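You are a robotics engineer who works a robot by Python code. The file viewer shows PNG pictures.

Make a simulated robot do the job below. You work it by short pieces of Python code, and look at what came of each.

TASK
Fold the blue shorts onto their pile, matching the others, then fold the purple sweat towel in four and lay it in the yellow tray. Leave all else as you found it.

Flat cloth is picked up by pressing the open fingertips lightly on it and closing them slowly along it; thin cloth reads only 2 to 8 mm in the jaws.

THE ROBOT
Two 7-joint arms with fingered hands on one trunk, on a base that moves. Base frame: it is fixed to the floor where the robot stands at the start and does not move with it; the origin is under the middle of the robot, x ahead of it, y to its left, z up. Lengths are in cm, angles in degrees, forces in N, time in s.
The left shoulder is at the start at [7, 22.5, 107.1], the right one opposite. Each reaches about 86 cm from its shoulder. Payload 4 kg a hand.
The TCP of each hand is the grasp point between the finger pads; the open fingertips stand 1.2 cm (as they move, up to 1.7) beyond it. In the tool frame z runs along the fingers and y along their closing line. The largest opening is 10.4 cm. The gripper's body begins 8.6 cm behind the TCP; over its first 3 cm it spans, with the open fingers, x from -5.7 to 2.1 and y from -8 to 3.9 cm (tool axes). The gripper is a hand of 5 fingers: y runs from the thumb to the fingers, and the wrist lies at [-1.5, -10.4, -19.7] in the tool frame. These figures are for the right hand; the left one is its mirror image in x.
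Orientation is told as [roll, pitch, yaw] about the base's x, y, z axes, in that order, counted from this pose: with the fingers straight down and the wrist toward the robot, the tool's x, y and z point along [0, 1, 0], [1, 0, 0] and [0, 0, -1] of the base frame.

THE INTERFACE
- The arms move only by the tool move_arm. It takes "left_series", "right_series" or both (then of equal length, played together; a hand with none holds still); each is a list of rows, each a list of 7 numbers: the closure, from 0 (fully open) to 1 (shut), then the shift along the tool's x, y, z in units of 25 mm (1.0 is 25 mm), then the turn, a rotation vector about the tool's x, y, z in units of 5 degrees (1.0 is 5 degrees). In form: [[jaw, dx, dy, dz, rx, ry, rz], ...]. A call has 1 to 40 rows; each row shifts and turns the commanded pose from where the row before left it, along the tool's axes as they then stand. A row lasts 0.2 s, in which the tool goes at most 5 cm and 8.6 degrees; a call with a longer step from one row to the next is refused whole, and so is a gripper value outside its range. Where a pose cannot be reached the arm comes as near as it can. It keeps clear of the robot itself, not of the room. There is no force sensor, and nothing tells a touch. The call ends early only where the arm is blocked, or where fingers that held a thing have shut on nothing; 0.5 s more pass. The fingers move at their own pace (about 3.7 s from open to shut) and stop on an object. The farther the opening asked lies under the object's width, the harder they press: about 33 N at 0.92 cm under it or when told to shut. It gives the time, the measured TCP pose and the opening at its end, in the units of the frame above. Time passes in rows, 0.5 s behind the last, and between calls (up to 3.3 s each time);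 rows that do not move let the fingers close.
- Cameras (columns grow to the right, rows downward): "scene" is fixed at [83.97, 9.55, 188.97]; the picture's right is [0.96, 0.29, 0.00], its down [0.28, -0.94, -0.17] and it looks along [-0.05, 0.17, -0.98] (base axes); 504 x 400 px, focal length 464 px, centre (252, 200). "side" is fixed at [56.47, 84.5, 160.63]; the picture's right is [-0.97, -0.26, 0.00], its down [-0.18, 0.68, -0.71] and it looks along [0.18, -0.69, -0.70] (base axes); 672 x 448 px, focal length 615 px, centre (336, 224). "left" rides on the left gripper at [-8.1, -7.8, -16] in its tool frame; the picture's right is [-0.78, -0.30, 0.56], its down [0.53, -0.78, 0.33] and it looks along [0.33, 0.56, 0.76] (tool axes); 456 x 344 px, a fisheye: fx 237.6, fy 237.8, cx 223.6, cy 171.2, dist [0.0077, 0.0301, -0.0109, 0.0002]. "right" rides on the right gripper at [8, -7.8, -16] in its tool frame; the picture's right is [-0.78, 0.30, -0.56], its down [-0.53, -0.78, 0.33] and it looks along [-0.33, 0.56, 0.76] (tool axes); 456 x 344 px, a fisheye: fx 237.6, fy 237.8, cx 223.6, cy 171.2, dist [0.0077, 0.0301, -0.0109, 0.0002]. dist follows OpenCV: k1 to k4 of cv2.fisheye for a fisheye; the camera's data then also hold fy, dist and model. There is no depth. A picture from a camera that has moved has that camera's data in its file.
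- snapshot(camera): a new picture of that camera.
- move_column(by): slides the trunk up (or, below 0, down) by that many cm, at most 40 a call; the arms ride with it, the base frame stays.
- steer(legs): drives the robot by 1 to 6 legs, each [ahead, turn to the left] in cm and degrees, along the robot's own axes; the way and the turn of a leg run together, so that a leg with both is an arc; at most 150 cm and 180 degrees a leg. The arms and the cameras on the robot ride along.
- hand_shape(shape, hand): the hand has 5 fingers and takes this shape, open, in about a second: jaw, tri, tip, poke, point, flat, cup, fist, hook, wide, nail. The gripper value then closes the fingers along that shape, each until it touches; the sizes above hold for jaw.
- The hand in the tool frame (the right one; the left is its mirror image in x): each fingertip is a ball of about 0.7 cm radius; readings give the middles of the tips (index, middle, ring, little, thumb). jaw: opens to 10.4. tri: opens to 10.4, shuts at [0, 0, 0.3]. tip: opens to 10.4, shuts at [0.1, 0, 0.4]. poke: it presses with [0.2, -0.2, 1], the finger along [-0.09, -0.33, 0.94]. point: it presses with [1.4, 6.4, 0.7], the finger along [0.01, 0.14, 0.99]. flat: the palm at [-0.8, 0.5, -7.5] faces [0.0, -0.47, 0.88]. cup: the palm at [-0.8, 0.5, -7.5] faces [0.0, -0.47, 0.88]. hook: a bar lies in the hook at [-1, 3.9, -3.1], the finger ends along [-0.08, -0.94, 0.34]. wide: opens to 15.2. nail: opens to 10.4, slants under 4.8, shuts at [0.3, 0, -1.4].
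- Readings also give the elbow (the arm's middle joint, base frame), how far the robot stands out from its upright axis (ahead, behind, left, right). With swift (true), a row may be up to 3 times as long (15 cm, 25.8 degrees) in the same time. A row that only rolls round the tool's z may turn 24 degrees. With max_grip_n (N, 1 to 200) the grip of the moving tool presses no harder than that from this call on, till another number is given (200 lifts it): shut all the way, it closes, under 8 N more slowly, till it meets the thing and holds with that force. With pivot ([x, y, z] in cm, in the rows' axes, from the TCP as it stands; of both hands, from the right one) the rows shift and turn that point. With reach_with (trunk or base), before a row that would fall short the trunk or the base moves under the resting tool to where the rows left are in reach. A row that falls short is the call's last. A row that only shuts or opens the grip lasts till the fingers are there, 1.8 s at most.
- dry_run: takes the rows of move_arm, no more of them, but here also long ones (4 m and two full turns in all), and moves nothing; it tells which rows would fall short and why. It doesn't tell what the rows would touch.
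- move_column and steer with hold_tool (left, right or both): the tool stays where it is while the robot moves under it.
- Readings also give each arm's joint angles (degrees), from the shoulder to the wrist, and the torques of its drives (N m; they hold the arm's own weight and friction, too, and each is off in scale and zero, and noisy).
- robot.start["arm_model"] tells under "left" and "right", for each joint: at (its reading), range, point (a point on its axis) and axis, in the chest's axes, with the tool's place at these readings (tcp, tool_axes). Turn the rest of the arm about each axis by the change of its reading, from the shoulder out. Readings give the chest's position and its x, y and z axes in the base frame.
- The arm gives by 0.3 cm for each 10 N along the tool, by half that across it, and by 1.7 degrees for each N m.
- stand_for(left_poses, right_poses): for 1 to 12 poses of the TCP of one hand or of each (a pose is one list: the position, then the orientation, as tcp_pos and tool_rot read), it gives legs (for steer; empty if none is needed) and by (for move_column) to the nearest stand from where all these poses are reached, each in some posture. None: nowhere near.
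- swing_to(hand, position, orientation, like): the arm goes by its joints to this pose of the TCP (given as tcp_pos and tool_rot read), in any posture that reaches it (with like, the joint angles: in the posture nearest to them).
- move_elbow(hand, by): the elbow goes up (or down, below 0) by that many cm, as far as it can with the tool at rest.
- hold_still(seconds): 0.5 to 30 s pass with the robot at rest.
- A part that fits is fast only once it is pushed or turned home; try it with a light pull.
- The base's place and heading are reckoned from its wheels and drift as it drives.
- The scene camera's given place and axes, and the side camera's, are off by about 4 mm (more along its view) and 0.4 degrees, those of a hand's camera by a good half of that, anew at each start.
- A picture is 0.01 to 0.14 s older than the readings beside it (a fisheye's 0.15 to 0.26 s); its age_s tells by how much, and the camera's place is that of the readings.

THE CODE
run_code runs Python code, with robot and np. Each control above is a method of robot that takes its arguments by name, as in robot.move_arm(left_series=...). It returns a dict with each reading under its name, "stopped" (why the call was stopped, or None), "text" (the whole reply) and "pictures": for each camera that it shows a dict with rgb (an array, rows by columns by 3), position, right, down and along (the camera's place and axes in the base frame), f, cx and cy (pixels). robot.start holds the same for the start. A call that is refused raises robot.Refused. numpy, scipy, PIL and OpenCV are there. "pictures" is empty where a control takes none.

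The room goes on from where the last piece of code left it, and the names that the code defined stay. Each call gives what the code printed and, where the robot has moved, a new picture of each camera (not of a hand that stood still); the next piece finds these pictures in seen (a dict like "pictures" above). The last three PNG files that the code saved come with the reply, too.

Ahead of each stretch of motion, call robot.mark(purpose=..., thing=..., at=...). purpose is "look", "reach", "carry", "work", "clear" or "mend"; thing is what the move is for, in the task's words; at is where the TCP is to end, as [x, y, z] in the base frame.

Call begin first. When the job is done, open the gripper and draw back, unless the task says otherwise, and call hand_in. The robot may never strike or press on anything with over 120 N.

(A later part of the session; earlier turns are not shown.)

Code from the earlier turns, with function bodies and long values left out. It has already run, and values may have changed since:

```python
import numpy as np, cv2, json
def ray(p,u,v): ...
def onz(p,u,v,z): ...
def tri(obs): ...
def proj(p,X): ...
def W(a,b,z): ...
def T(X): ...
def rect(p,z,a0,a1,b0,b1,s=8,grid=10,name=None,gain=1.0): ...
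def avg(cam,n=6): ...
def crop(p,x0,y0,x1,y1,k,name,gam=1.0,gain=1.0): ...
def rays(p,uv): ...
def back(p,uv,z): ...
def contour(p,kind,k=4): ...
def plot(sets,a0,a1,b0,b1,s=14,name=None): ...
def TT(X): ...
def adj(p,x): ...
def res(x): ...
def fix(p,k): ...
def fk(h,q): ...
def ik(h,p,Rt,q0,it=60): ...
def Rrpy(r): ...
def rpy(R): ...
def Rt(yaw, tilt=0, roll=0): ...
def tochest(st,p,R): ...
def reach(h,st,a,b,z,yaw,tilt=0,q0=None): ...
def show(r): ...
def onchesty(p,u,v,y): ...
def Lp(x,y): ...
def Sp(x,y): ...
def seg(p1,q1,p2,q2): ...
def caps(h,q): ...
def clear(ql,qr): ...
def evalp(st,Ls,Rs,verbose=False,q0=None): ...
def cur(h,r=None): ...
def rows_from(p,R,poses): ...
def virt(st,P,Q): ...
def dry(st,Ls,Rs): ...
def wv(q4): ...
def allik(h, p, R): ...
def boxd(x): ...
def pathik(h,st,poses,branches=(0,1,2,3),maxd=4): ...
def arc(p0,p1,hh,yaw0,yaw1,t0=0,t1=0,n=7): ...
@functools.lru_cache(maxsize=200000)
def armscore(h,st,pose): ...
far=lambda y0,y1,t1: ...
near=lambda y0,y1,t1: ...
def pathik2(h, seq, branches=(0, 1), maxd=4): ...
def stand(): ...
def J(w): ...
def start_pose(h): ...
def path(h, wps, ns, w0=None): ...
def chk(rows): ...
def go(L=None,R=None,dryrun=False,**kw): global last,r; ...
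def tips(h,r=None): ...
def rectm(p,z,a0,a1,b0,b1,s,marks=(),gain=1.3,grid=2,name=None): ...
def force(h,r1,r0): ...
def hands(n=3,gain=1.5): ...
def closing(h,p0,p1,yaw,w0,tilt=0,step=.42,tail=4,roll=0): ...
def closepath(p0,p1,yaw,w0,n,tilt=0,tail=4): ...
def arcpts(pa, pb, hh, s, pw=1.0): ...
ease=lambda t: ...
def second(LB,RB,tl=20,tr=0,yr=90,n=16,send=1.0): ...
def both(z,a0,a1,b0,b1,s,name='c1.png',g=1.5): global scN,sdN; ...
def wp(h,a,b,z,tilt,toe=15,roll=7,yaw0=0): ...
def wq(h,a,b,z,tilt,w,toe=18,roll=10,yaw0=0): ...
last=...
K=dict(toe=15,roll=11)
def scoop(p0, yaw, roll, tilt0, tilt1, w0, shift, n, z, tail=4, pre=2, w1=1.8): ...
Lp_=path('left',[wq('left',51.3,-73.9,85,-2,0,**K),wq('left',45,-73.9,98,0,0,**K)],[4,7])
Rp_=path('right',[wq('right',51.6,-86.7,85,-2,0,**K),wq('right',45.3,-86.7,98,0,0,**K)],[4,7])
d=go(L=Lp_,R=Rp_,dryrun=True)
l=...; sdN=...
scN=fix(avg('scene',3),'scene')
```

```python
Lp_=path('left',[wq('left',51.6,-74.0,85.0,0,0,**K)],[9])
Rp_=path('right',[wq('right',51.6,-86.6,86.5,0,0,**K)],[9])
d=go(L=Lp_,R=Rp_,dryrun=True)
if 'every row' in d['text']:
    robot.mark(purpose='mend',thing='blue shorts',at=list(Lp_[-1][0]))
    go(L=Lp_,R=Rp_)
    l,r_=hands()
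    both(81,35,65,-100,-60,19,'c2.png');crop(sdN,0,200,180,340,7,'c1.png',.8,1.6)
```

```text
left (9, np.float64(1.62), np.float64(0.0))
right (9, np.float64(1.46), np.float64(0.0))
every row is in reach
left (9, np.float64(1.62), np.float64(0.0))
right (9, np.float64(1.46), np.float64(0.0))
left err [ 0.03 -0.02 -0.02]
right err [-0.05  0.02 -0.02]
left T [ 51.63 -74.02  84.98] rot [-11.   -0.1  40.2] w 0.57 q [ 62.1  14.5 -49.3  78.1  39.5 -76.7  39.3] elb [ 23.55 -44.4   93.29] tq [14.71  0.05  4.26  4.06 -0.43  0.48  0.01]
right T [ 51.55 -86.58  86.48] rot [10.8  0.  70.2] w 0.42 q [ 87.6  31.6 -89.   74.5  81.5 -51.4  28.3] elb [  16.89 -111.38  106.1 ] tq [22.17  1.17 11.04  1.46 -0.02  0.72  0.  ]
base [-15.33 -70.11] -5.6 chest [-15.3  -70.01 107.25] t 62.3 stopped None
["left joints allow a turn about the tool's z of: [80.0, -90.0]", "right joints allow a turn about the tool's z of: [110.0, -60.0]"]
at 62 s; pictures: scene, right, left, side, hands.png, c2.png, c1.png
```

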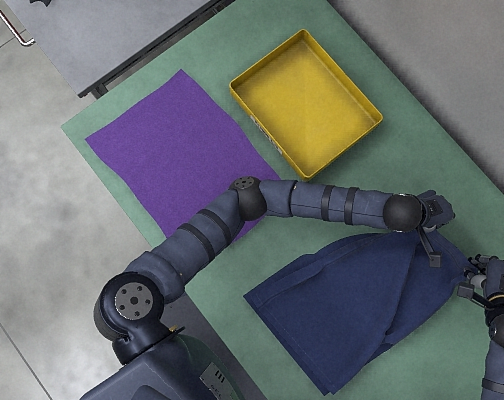

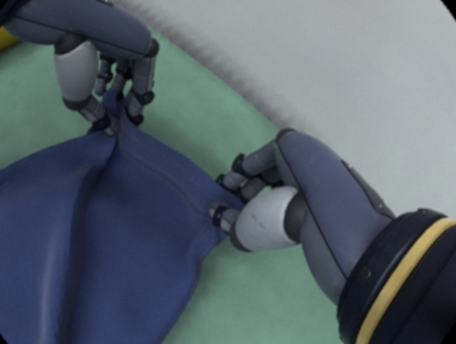

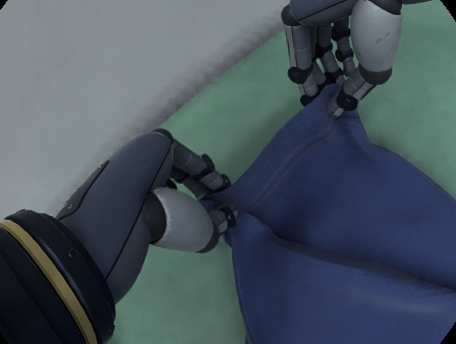

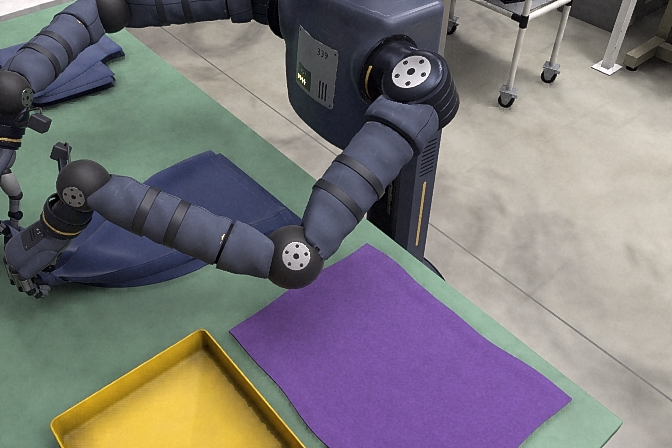

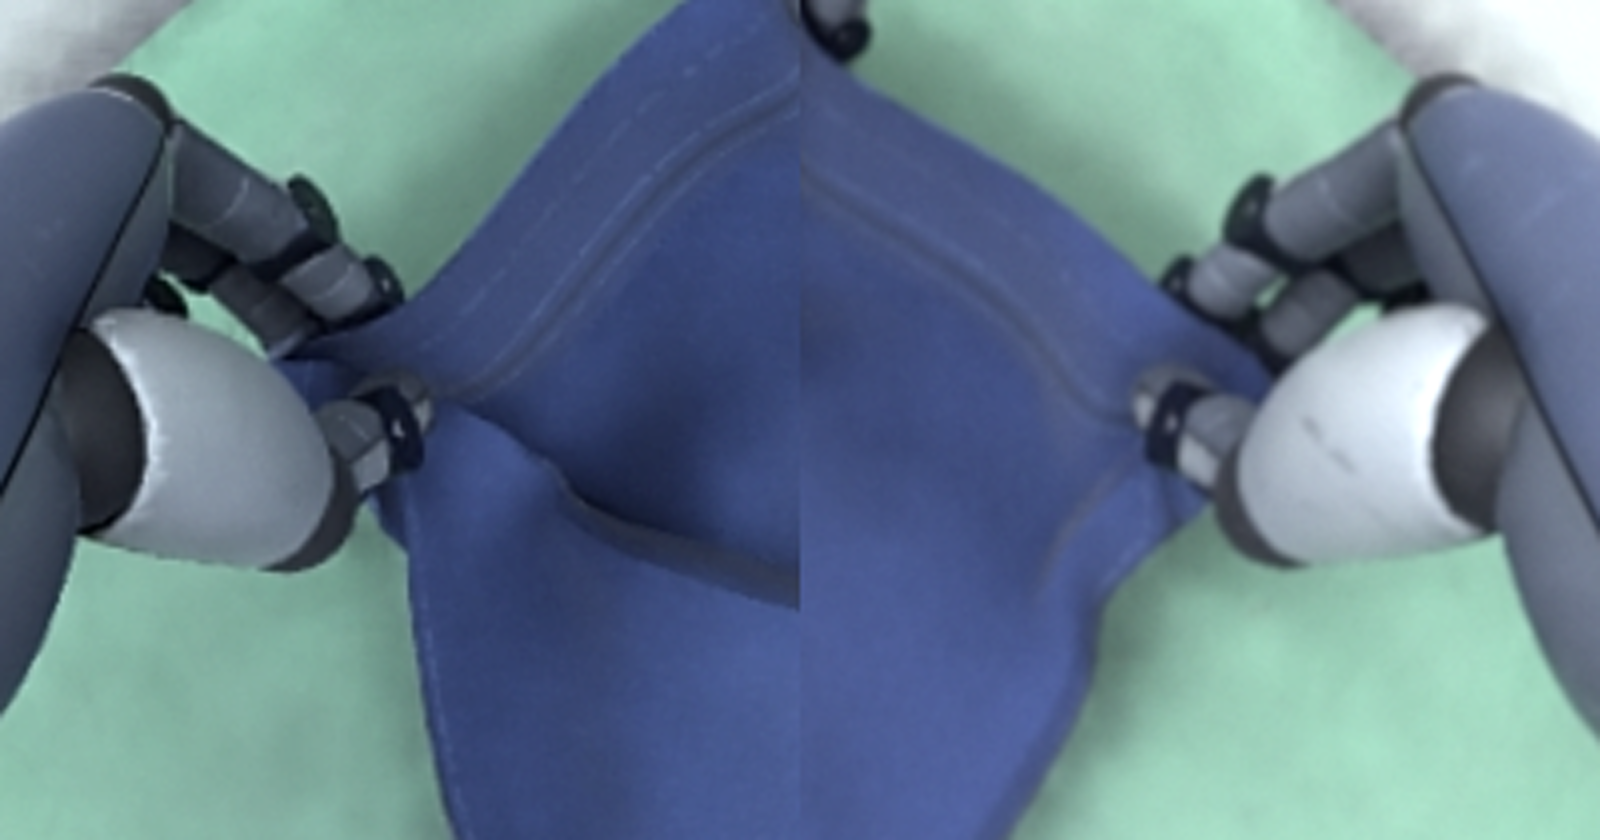

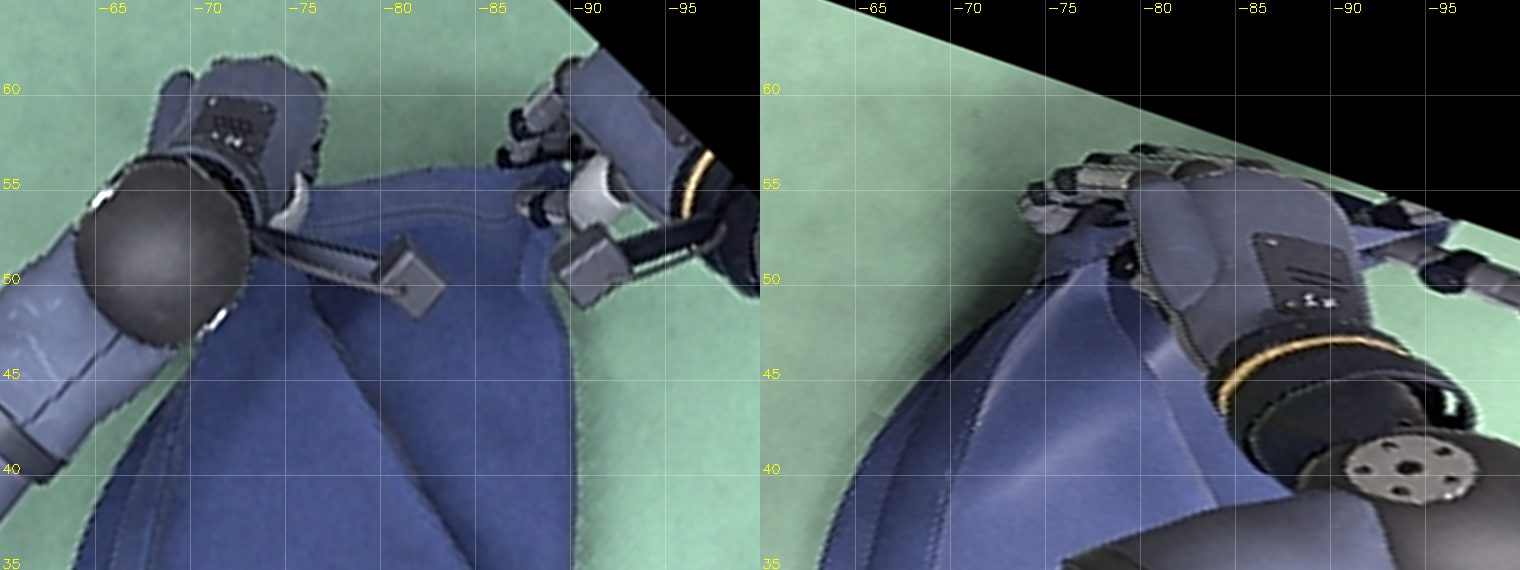

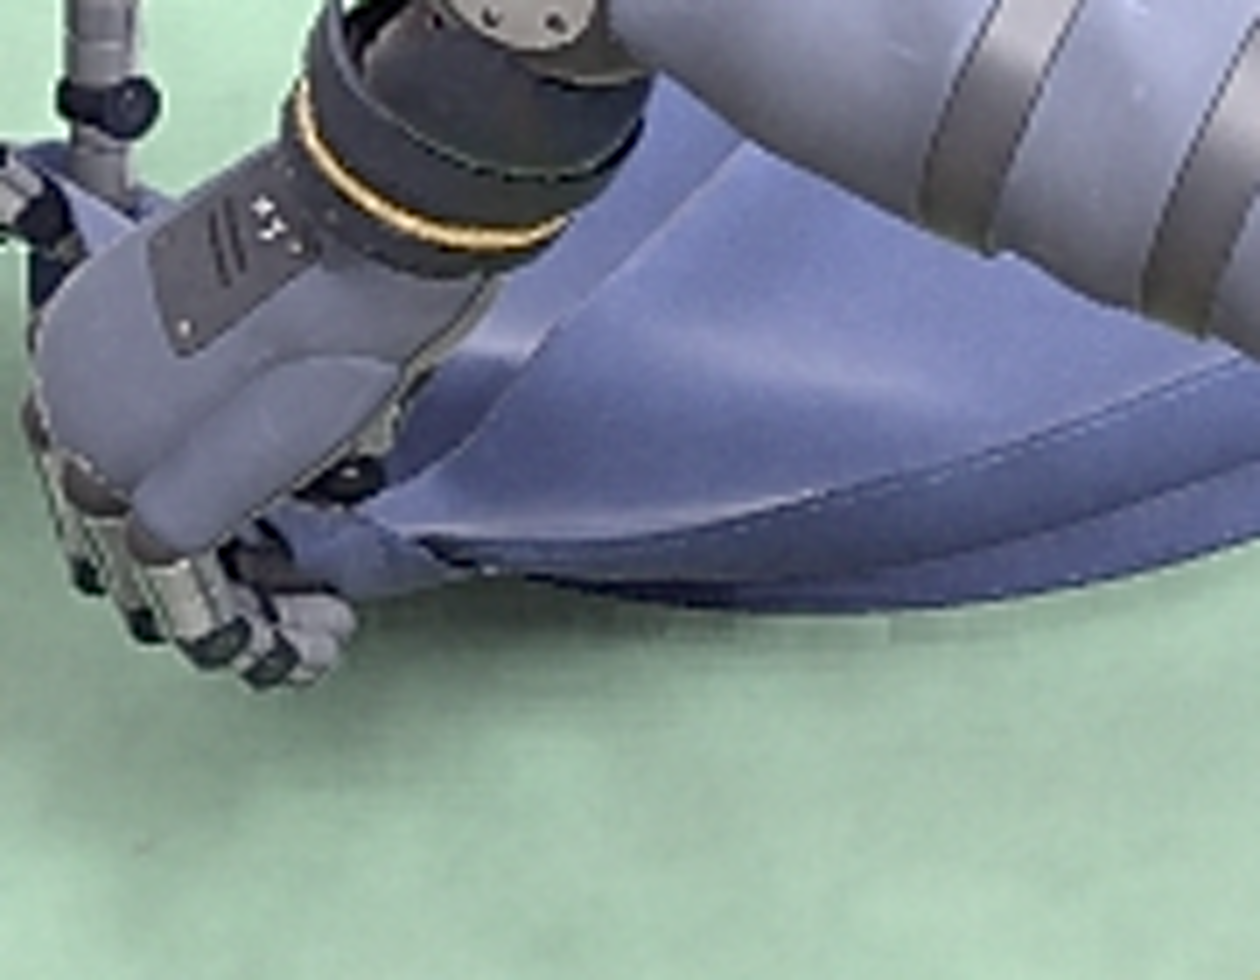

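```python
Lp_=path('left',[wq('left',48.5,-71,95,0,0,**K),wq('left',49,-66.0,98,0,0,**K)],[6,5])
Rp_=path('right',[wq('right',48.8,-83.7,95.3,0,0,**K),wq('right',49.3,-78.7,98,0,0,**K)],[6,5])
d=go(L=Lp_,R=Rp_,dryrun=True)
if 'every row' in d['text']:
    robot.mark(purpose='mend',thing='blue shorts',at=list(Lp_[-1][0]))
    go(L=Lp_,R=Rp_)
    both(81,0,65,-105,-50,14,'c2.png');crop(sdN,0,160,260,360,5,'c1.png',.8,1.6)
```

```text
left (11, np.float64(2.31), np.float64(0.0))
right (11, np.float64(2.03), np.float64(0.0))
every row is in reach
left (11, np.float64(2.31), np.float64(0.0))
right (11, np.float64(2.03), np.float64(0.0))
left err [-0.01 -0.08  0.01]
right err [-0.01 -0.03 -0.03]
left T [ 48.99 -66.08  98.01] rot [-10.9  -0.2  40.3] w 0.57 q [ 70.5  23.7 -40.7  89.2  50.6 -92.8  37.6] elb [ 24.42 -39.17  98.4 ] tq [14.84  0.55  4.57  2.68 -0.5   0.56  0.04]
right T [ 49.29 -78.73  97.97] rot [10.8  0.  70.1] w 0.42 q [ 98.6  24.4 -85.9  77.4  82.7 -63.1  39. ] elb [  18.68 -107.82  111.9 ] tq [21.12  0.66 11.36  0.57 -0.17  0.64  0.1 ]
base [-15.33 -70.11] -5.6 chest [-15.31 -70.03 107.17] t 65.1 stopped None
["left joints allow a turn about the tool's z of: [110.0, -110.0]", "right joints allow a turn about the tool's z of: [100.0, -80.0]"]
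at 65 s; pictures: scene, right, left, side, c2.png, c1.png
```

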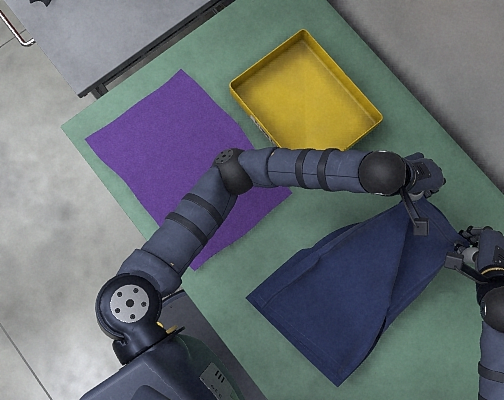

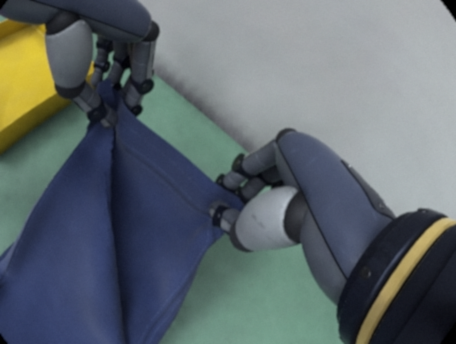

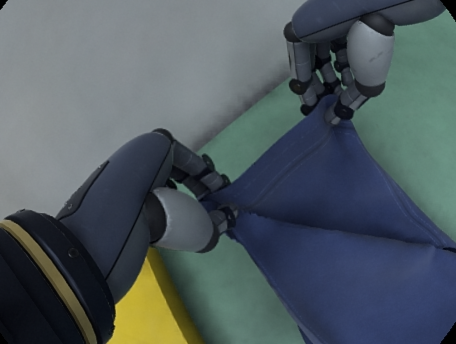

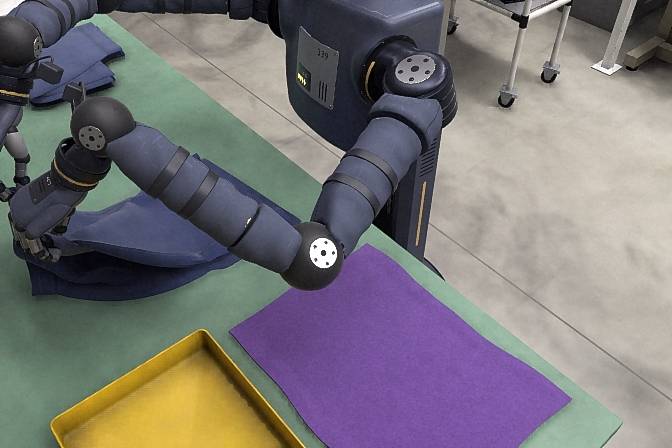

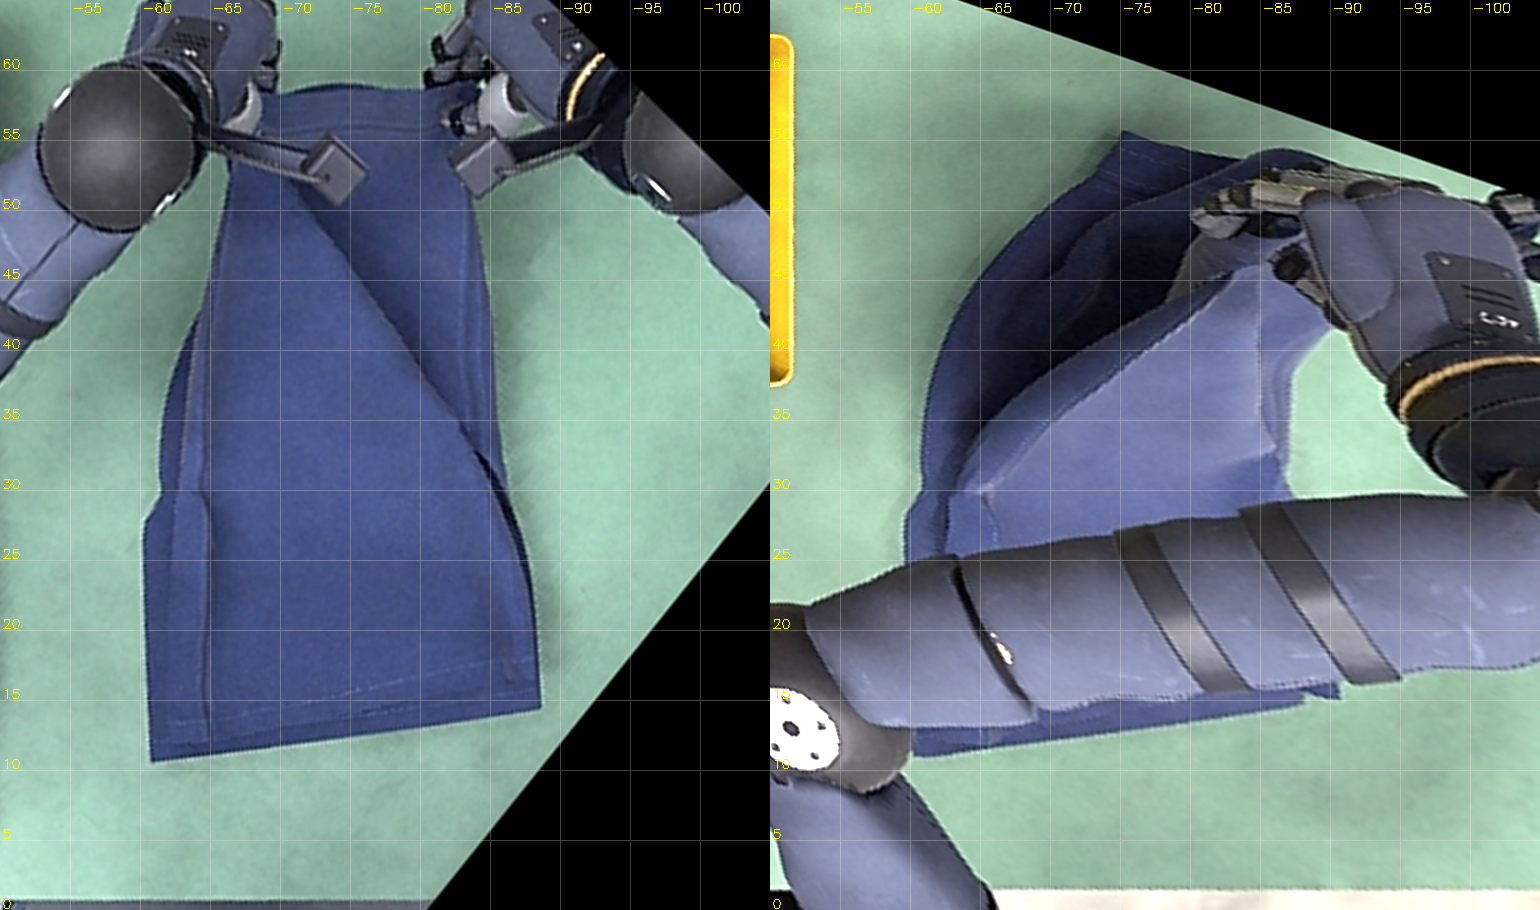

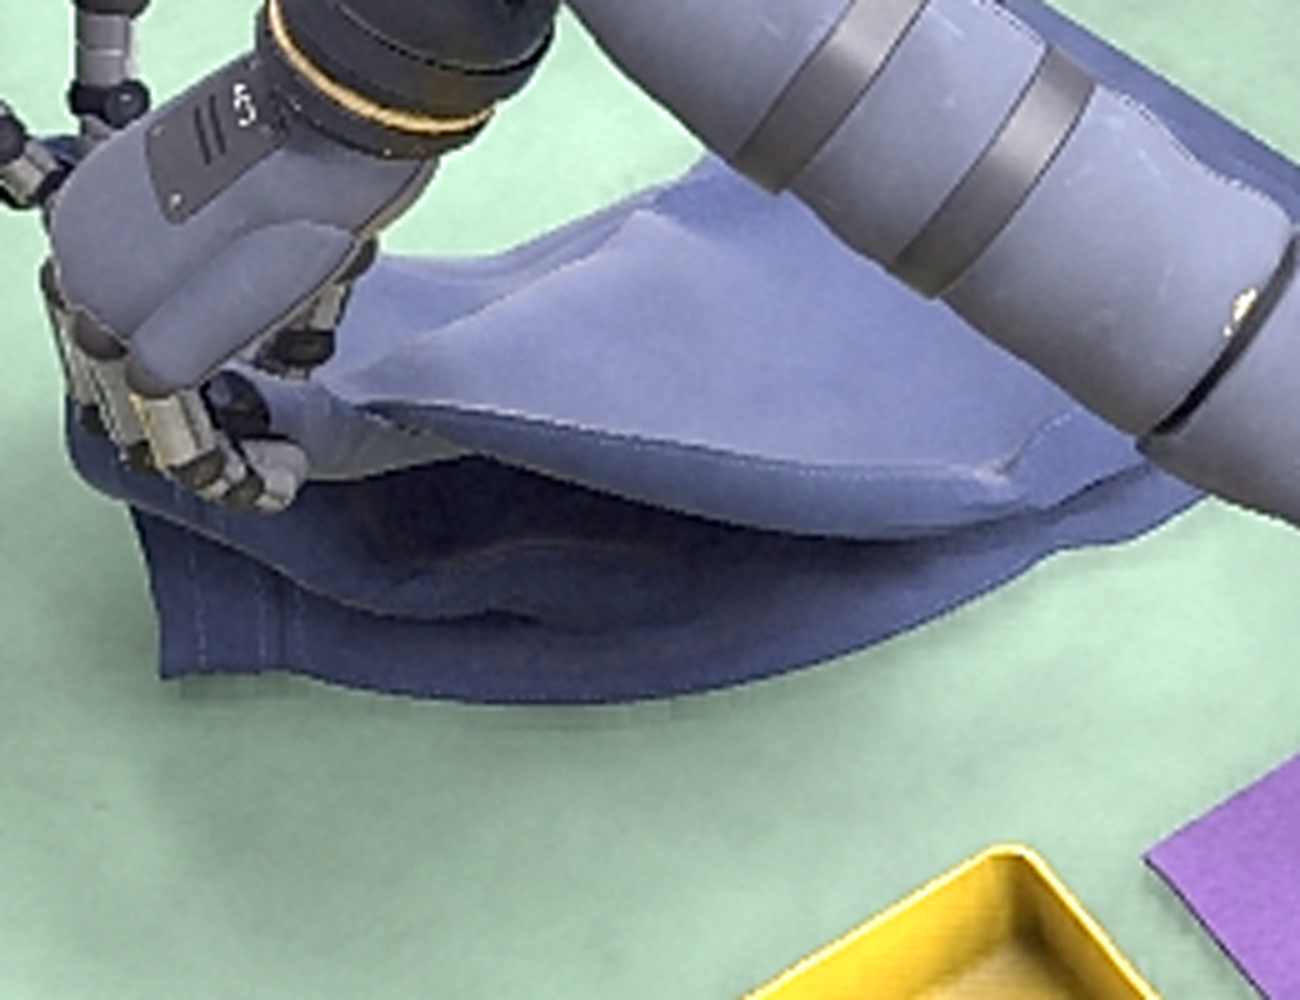

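```python
Rw=[(49.7,-82.8,95.3),(51,-87.6,90.8),(52.2,-90.4,86.3)]
Lp_=path('left',[wq('left',a-.2,b+12.65,z-dz,0,0,**K) for (a,b,z),dz in zip(Rw,[0,.6,1.5])],[5,5,5])
Rp_=path('right',[wq('right',a,b,z,0,0,**K) for a,b,z in Rw],[5,5,5])
d=go(L=Lp_,R=Rp_,dryrun=True)
if 'every row' in d['text']:
    robot.mark(purpose='mend',thing='blue shorts',at=list(Lp_[-1][0]))
    go(L=Lp_,R=Rp_)
    l,r_=hands()
    both(81,0,65,-105,-50,14,'c2.png');crop(sdN,0,180,200,340,7,'c1.png',.8,1.6)
```

```text
left (15, np.float64(1.53), np.float64(0.0))
right (15, np.float64(1.44), np.float64(0.0))
every row is in reach
left (15, np.float64(1.53), np.float64(0.0))
right (15, np.float64(1.44), np.float64(0.0))
left err [-0.1  -0.06  0.06]
right err [-0.08 -0.05 -0.02]
left T [ 51.9  -77.81  84.86] rot [-11.   -0.2  40.3] w 0.57 q [ 63.5   8.8 -50.3  72.7  36.9 -75.7  40.3] elb [ 24.03 -47.72  93.8 ] tq [15.13 -0.46  3.99  4.09 -0.39  0.53  0.01]
right T [ 52.12 -90.45  86.28] rot [10.8  0.  70.1] w 0.42 q [ 85.6  34.3 -85.9  71.8  83.9 -52.2  21.1] elb [  15.92 -112.79  105.3 ] tq [22.38 -0.29 11.13  0.8   0.11  0.58  0.08]
base [-15.33 -70.11] -5.6 chest [-15.32 -69.99 107.27] t 68.9 stopped None
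["left joints allow a turn about the tool's z of: [80.0, -80.0]", "right joints allow a turn about the tool's z of: [110.0, -60.0]"]
at 69 s; pictures: scene, right, left, side, hands.png, c2.png, c1.png
```

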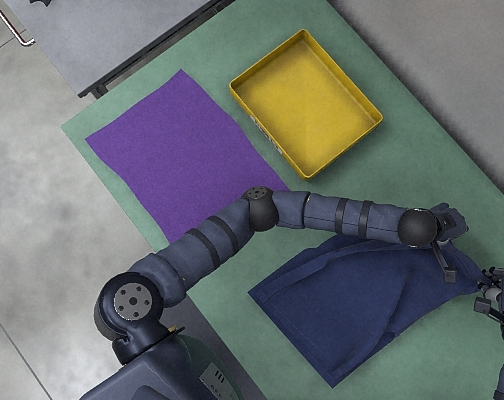

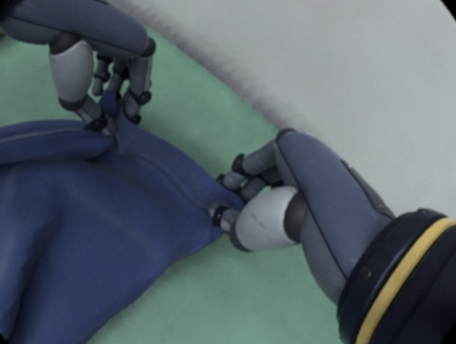

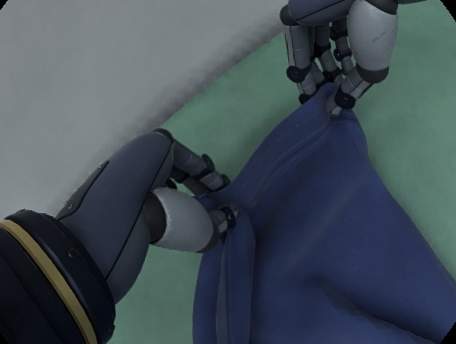

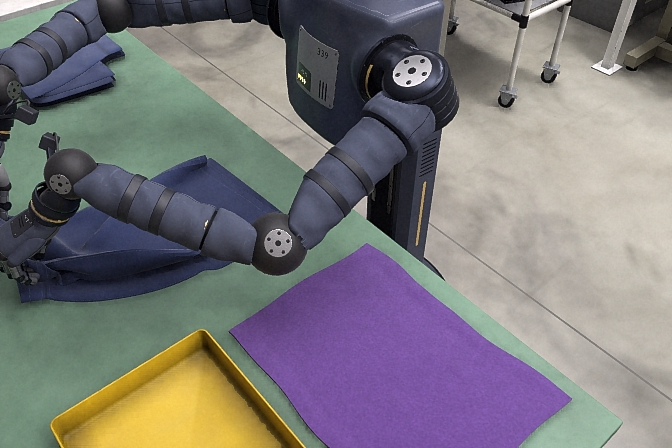

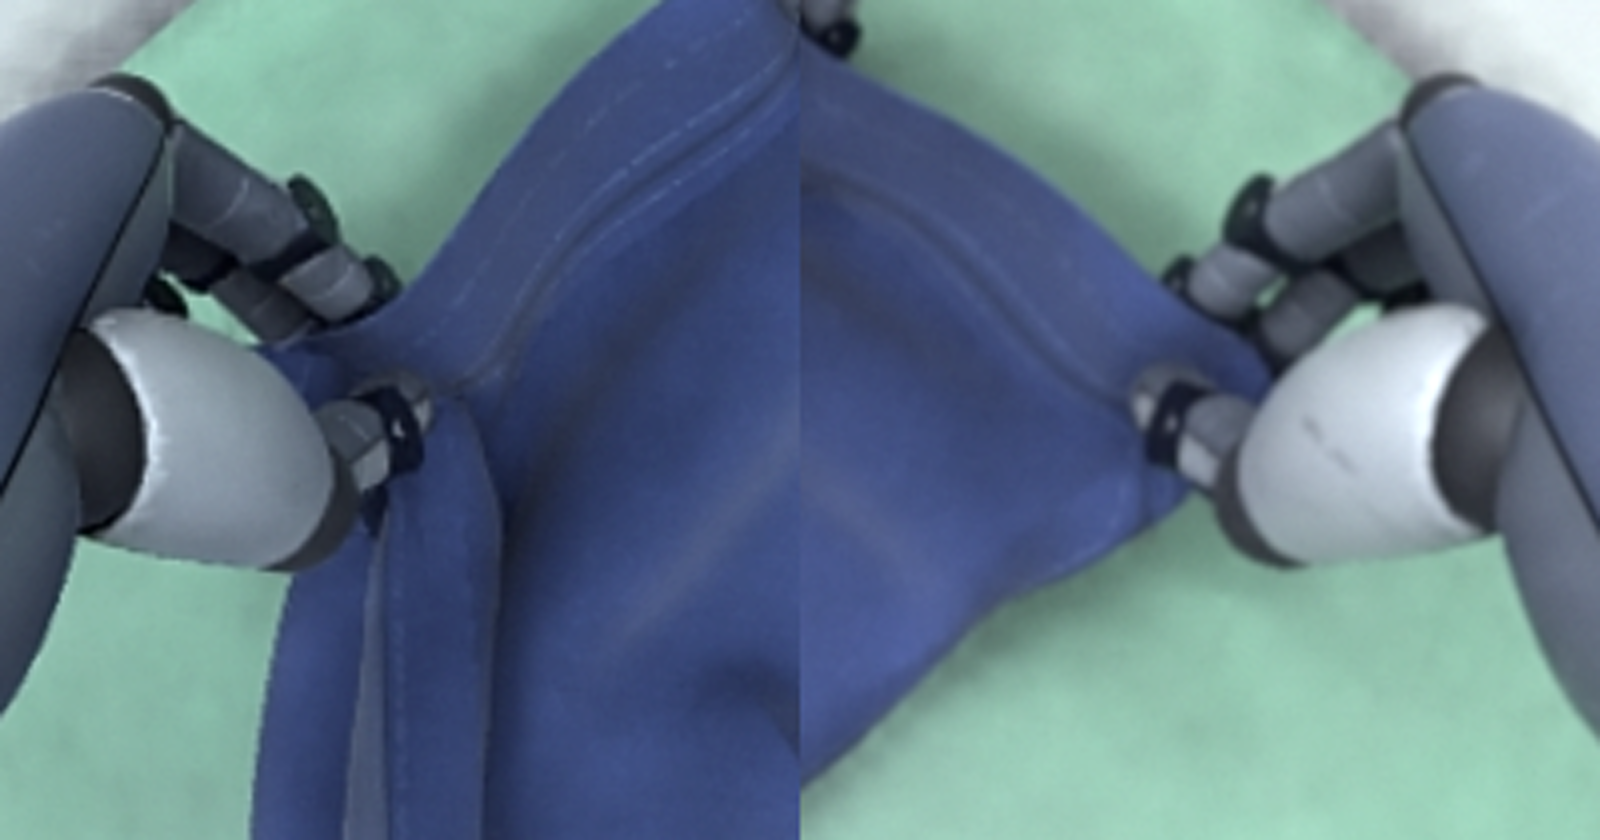

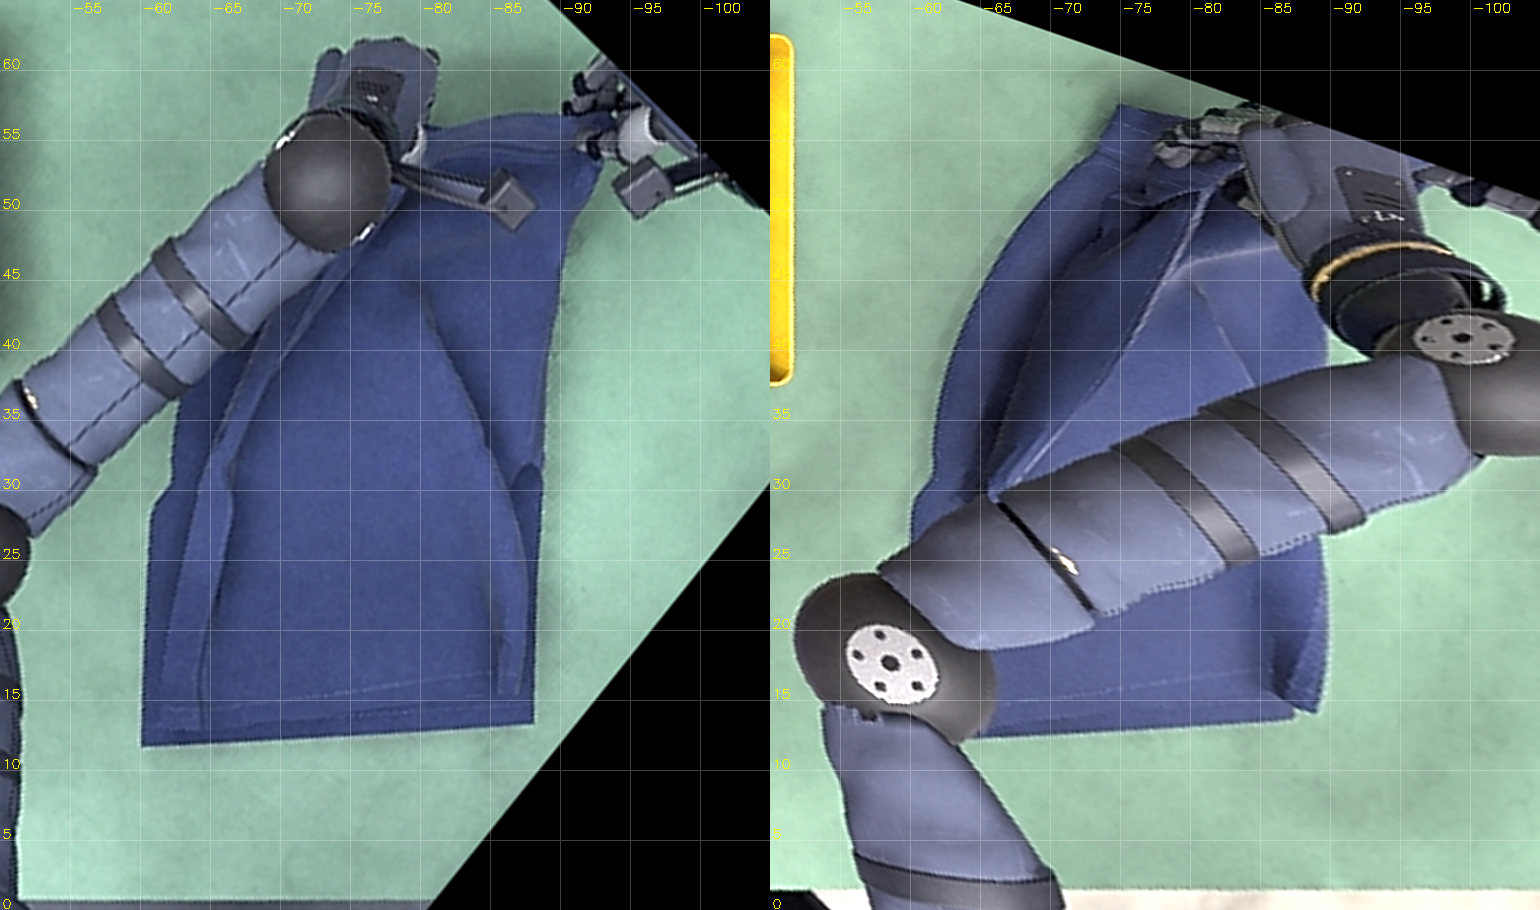

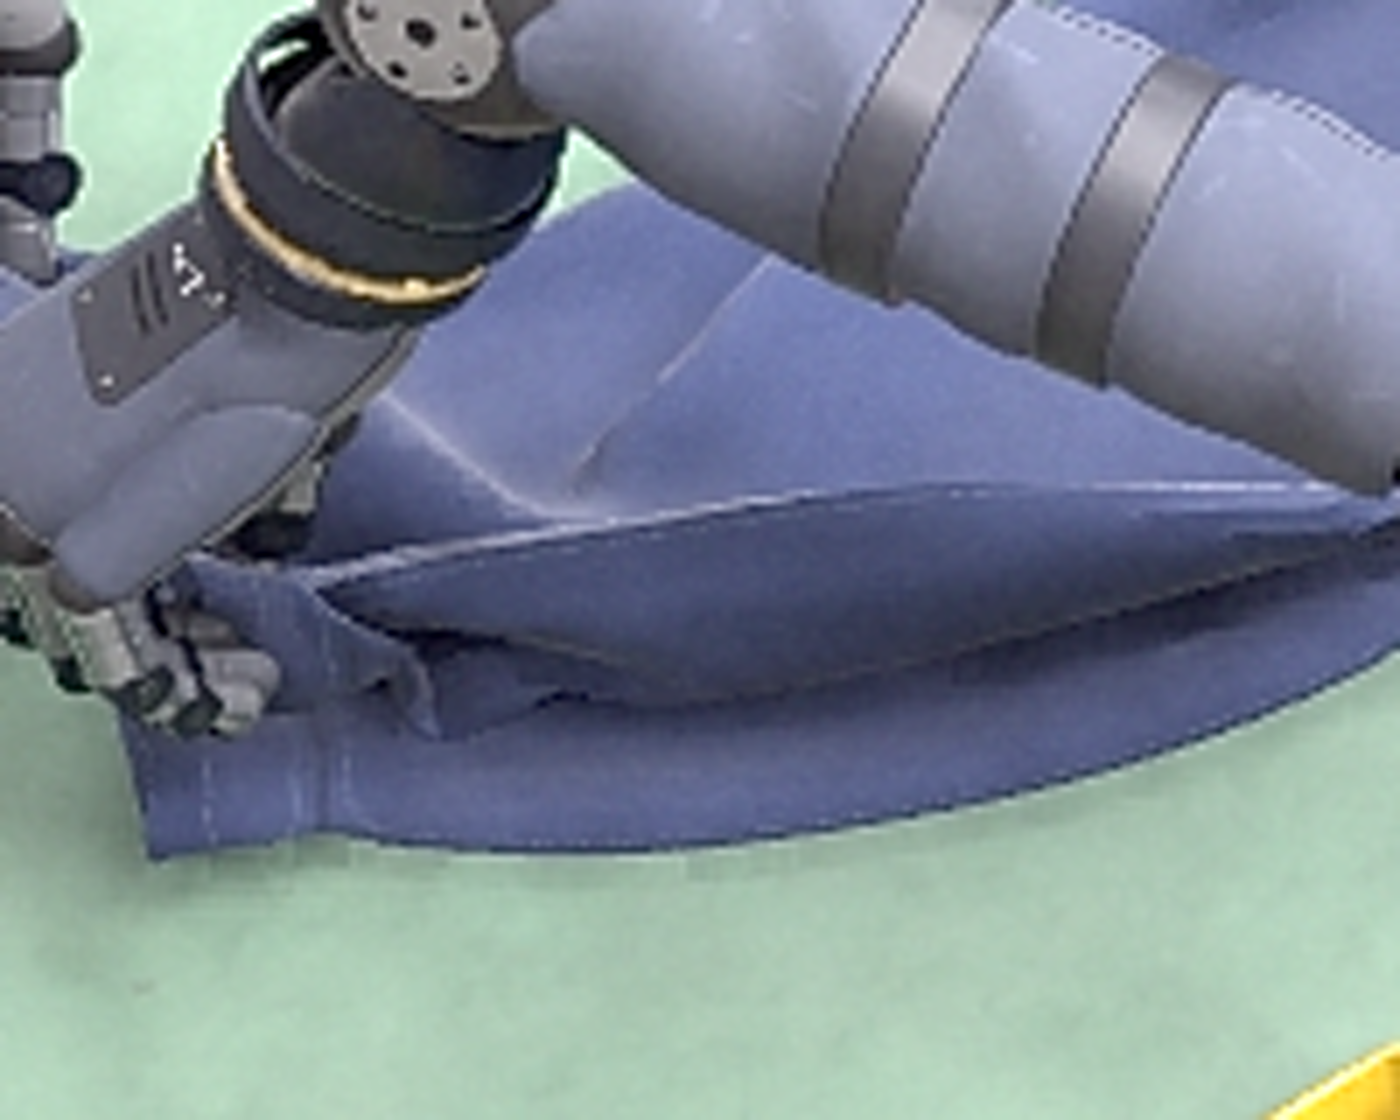

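```python
Lp_=path('left',[wq('left',52.9,-77.0,84.0,0,0,**K)],[3])
Lp_+=[(W(52.9+.35*k,-77.0+.1*k,84.0+.2*k),Rt(-15,0,-11),J(7.5)) for k in range(1,11)]
Rp_=path('right',[wq('right',52.6,-90.4,85.6,0,0,**K)],[3]);Rp_+=[Rp_[-1]]*10
d=go(L=Lp_,R=Rp_,dryrun=True)
if 'every row' in d['text']:
    robot.mark(purpose='mend',thing='blue shorts',at=list(Lp_[-1][0]))
    go(L=Lp_,R=Rp_)
    l=avg('left',3);r_=avg('right',3);crop(l,130,60,456,344,4,'c3.png',.8,1.8)
    both(81,0,65,-105,-50,14,'c2.png');crop(sdN,0,180,200,340,7,'c1.png',.8,1.6)
```

```text
left (13, np.float64(0.47), np.float64(0.0))
right (13, np.float64(0.27), np.float64(0.0))
every row is in reach
left (13, np.float64(0.47), np.float64(0.0))
right (13, np.float64(0.27), np.float64(0.0))
left err [-0.05 -0.09  0.01]
right err [-0.05 -0.09 -0.05]
left T [ 56.35 -76.09  86.01] rot [-11.   -0.2  40.3] w 7.37 q [ 68.7   7.4 -49.5  60.4  41.2 -71.2  33.1] elb [ 25.16 -48.64  96.5 ] tq [16.33 -0.09  3.85  4.01 -0.2   0.61 -0.06]
right T [ 52.55 -90.49  85.55] rot [10.8  0.  70.1] w 0.42 q [ 85.9  33.6 -87.5  70.3  85.  -50.7  20.3] elb [  16.13 -112.4   105.3 ] tq [21.55  0.49 11.9   1.17  0.07  0.65 -0.04]
base [-15.33 -70.11] -5.6 chest [-15.31 -70.02 107.22] t 72.0 stopped None
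["left joints allow a turn about the tool's z of: [60.0, -60.0]", "right joints allow a turn about the tool's z of: [110.0, -60.0]"]
at 72 s; pictures: scene, right, left, side, c3.png, c2.png, c1.png
```

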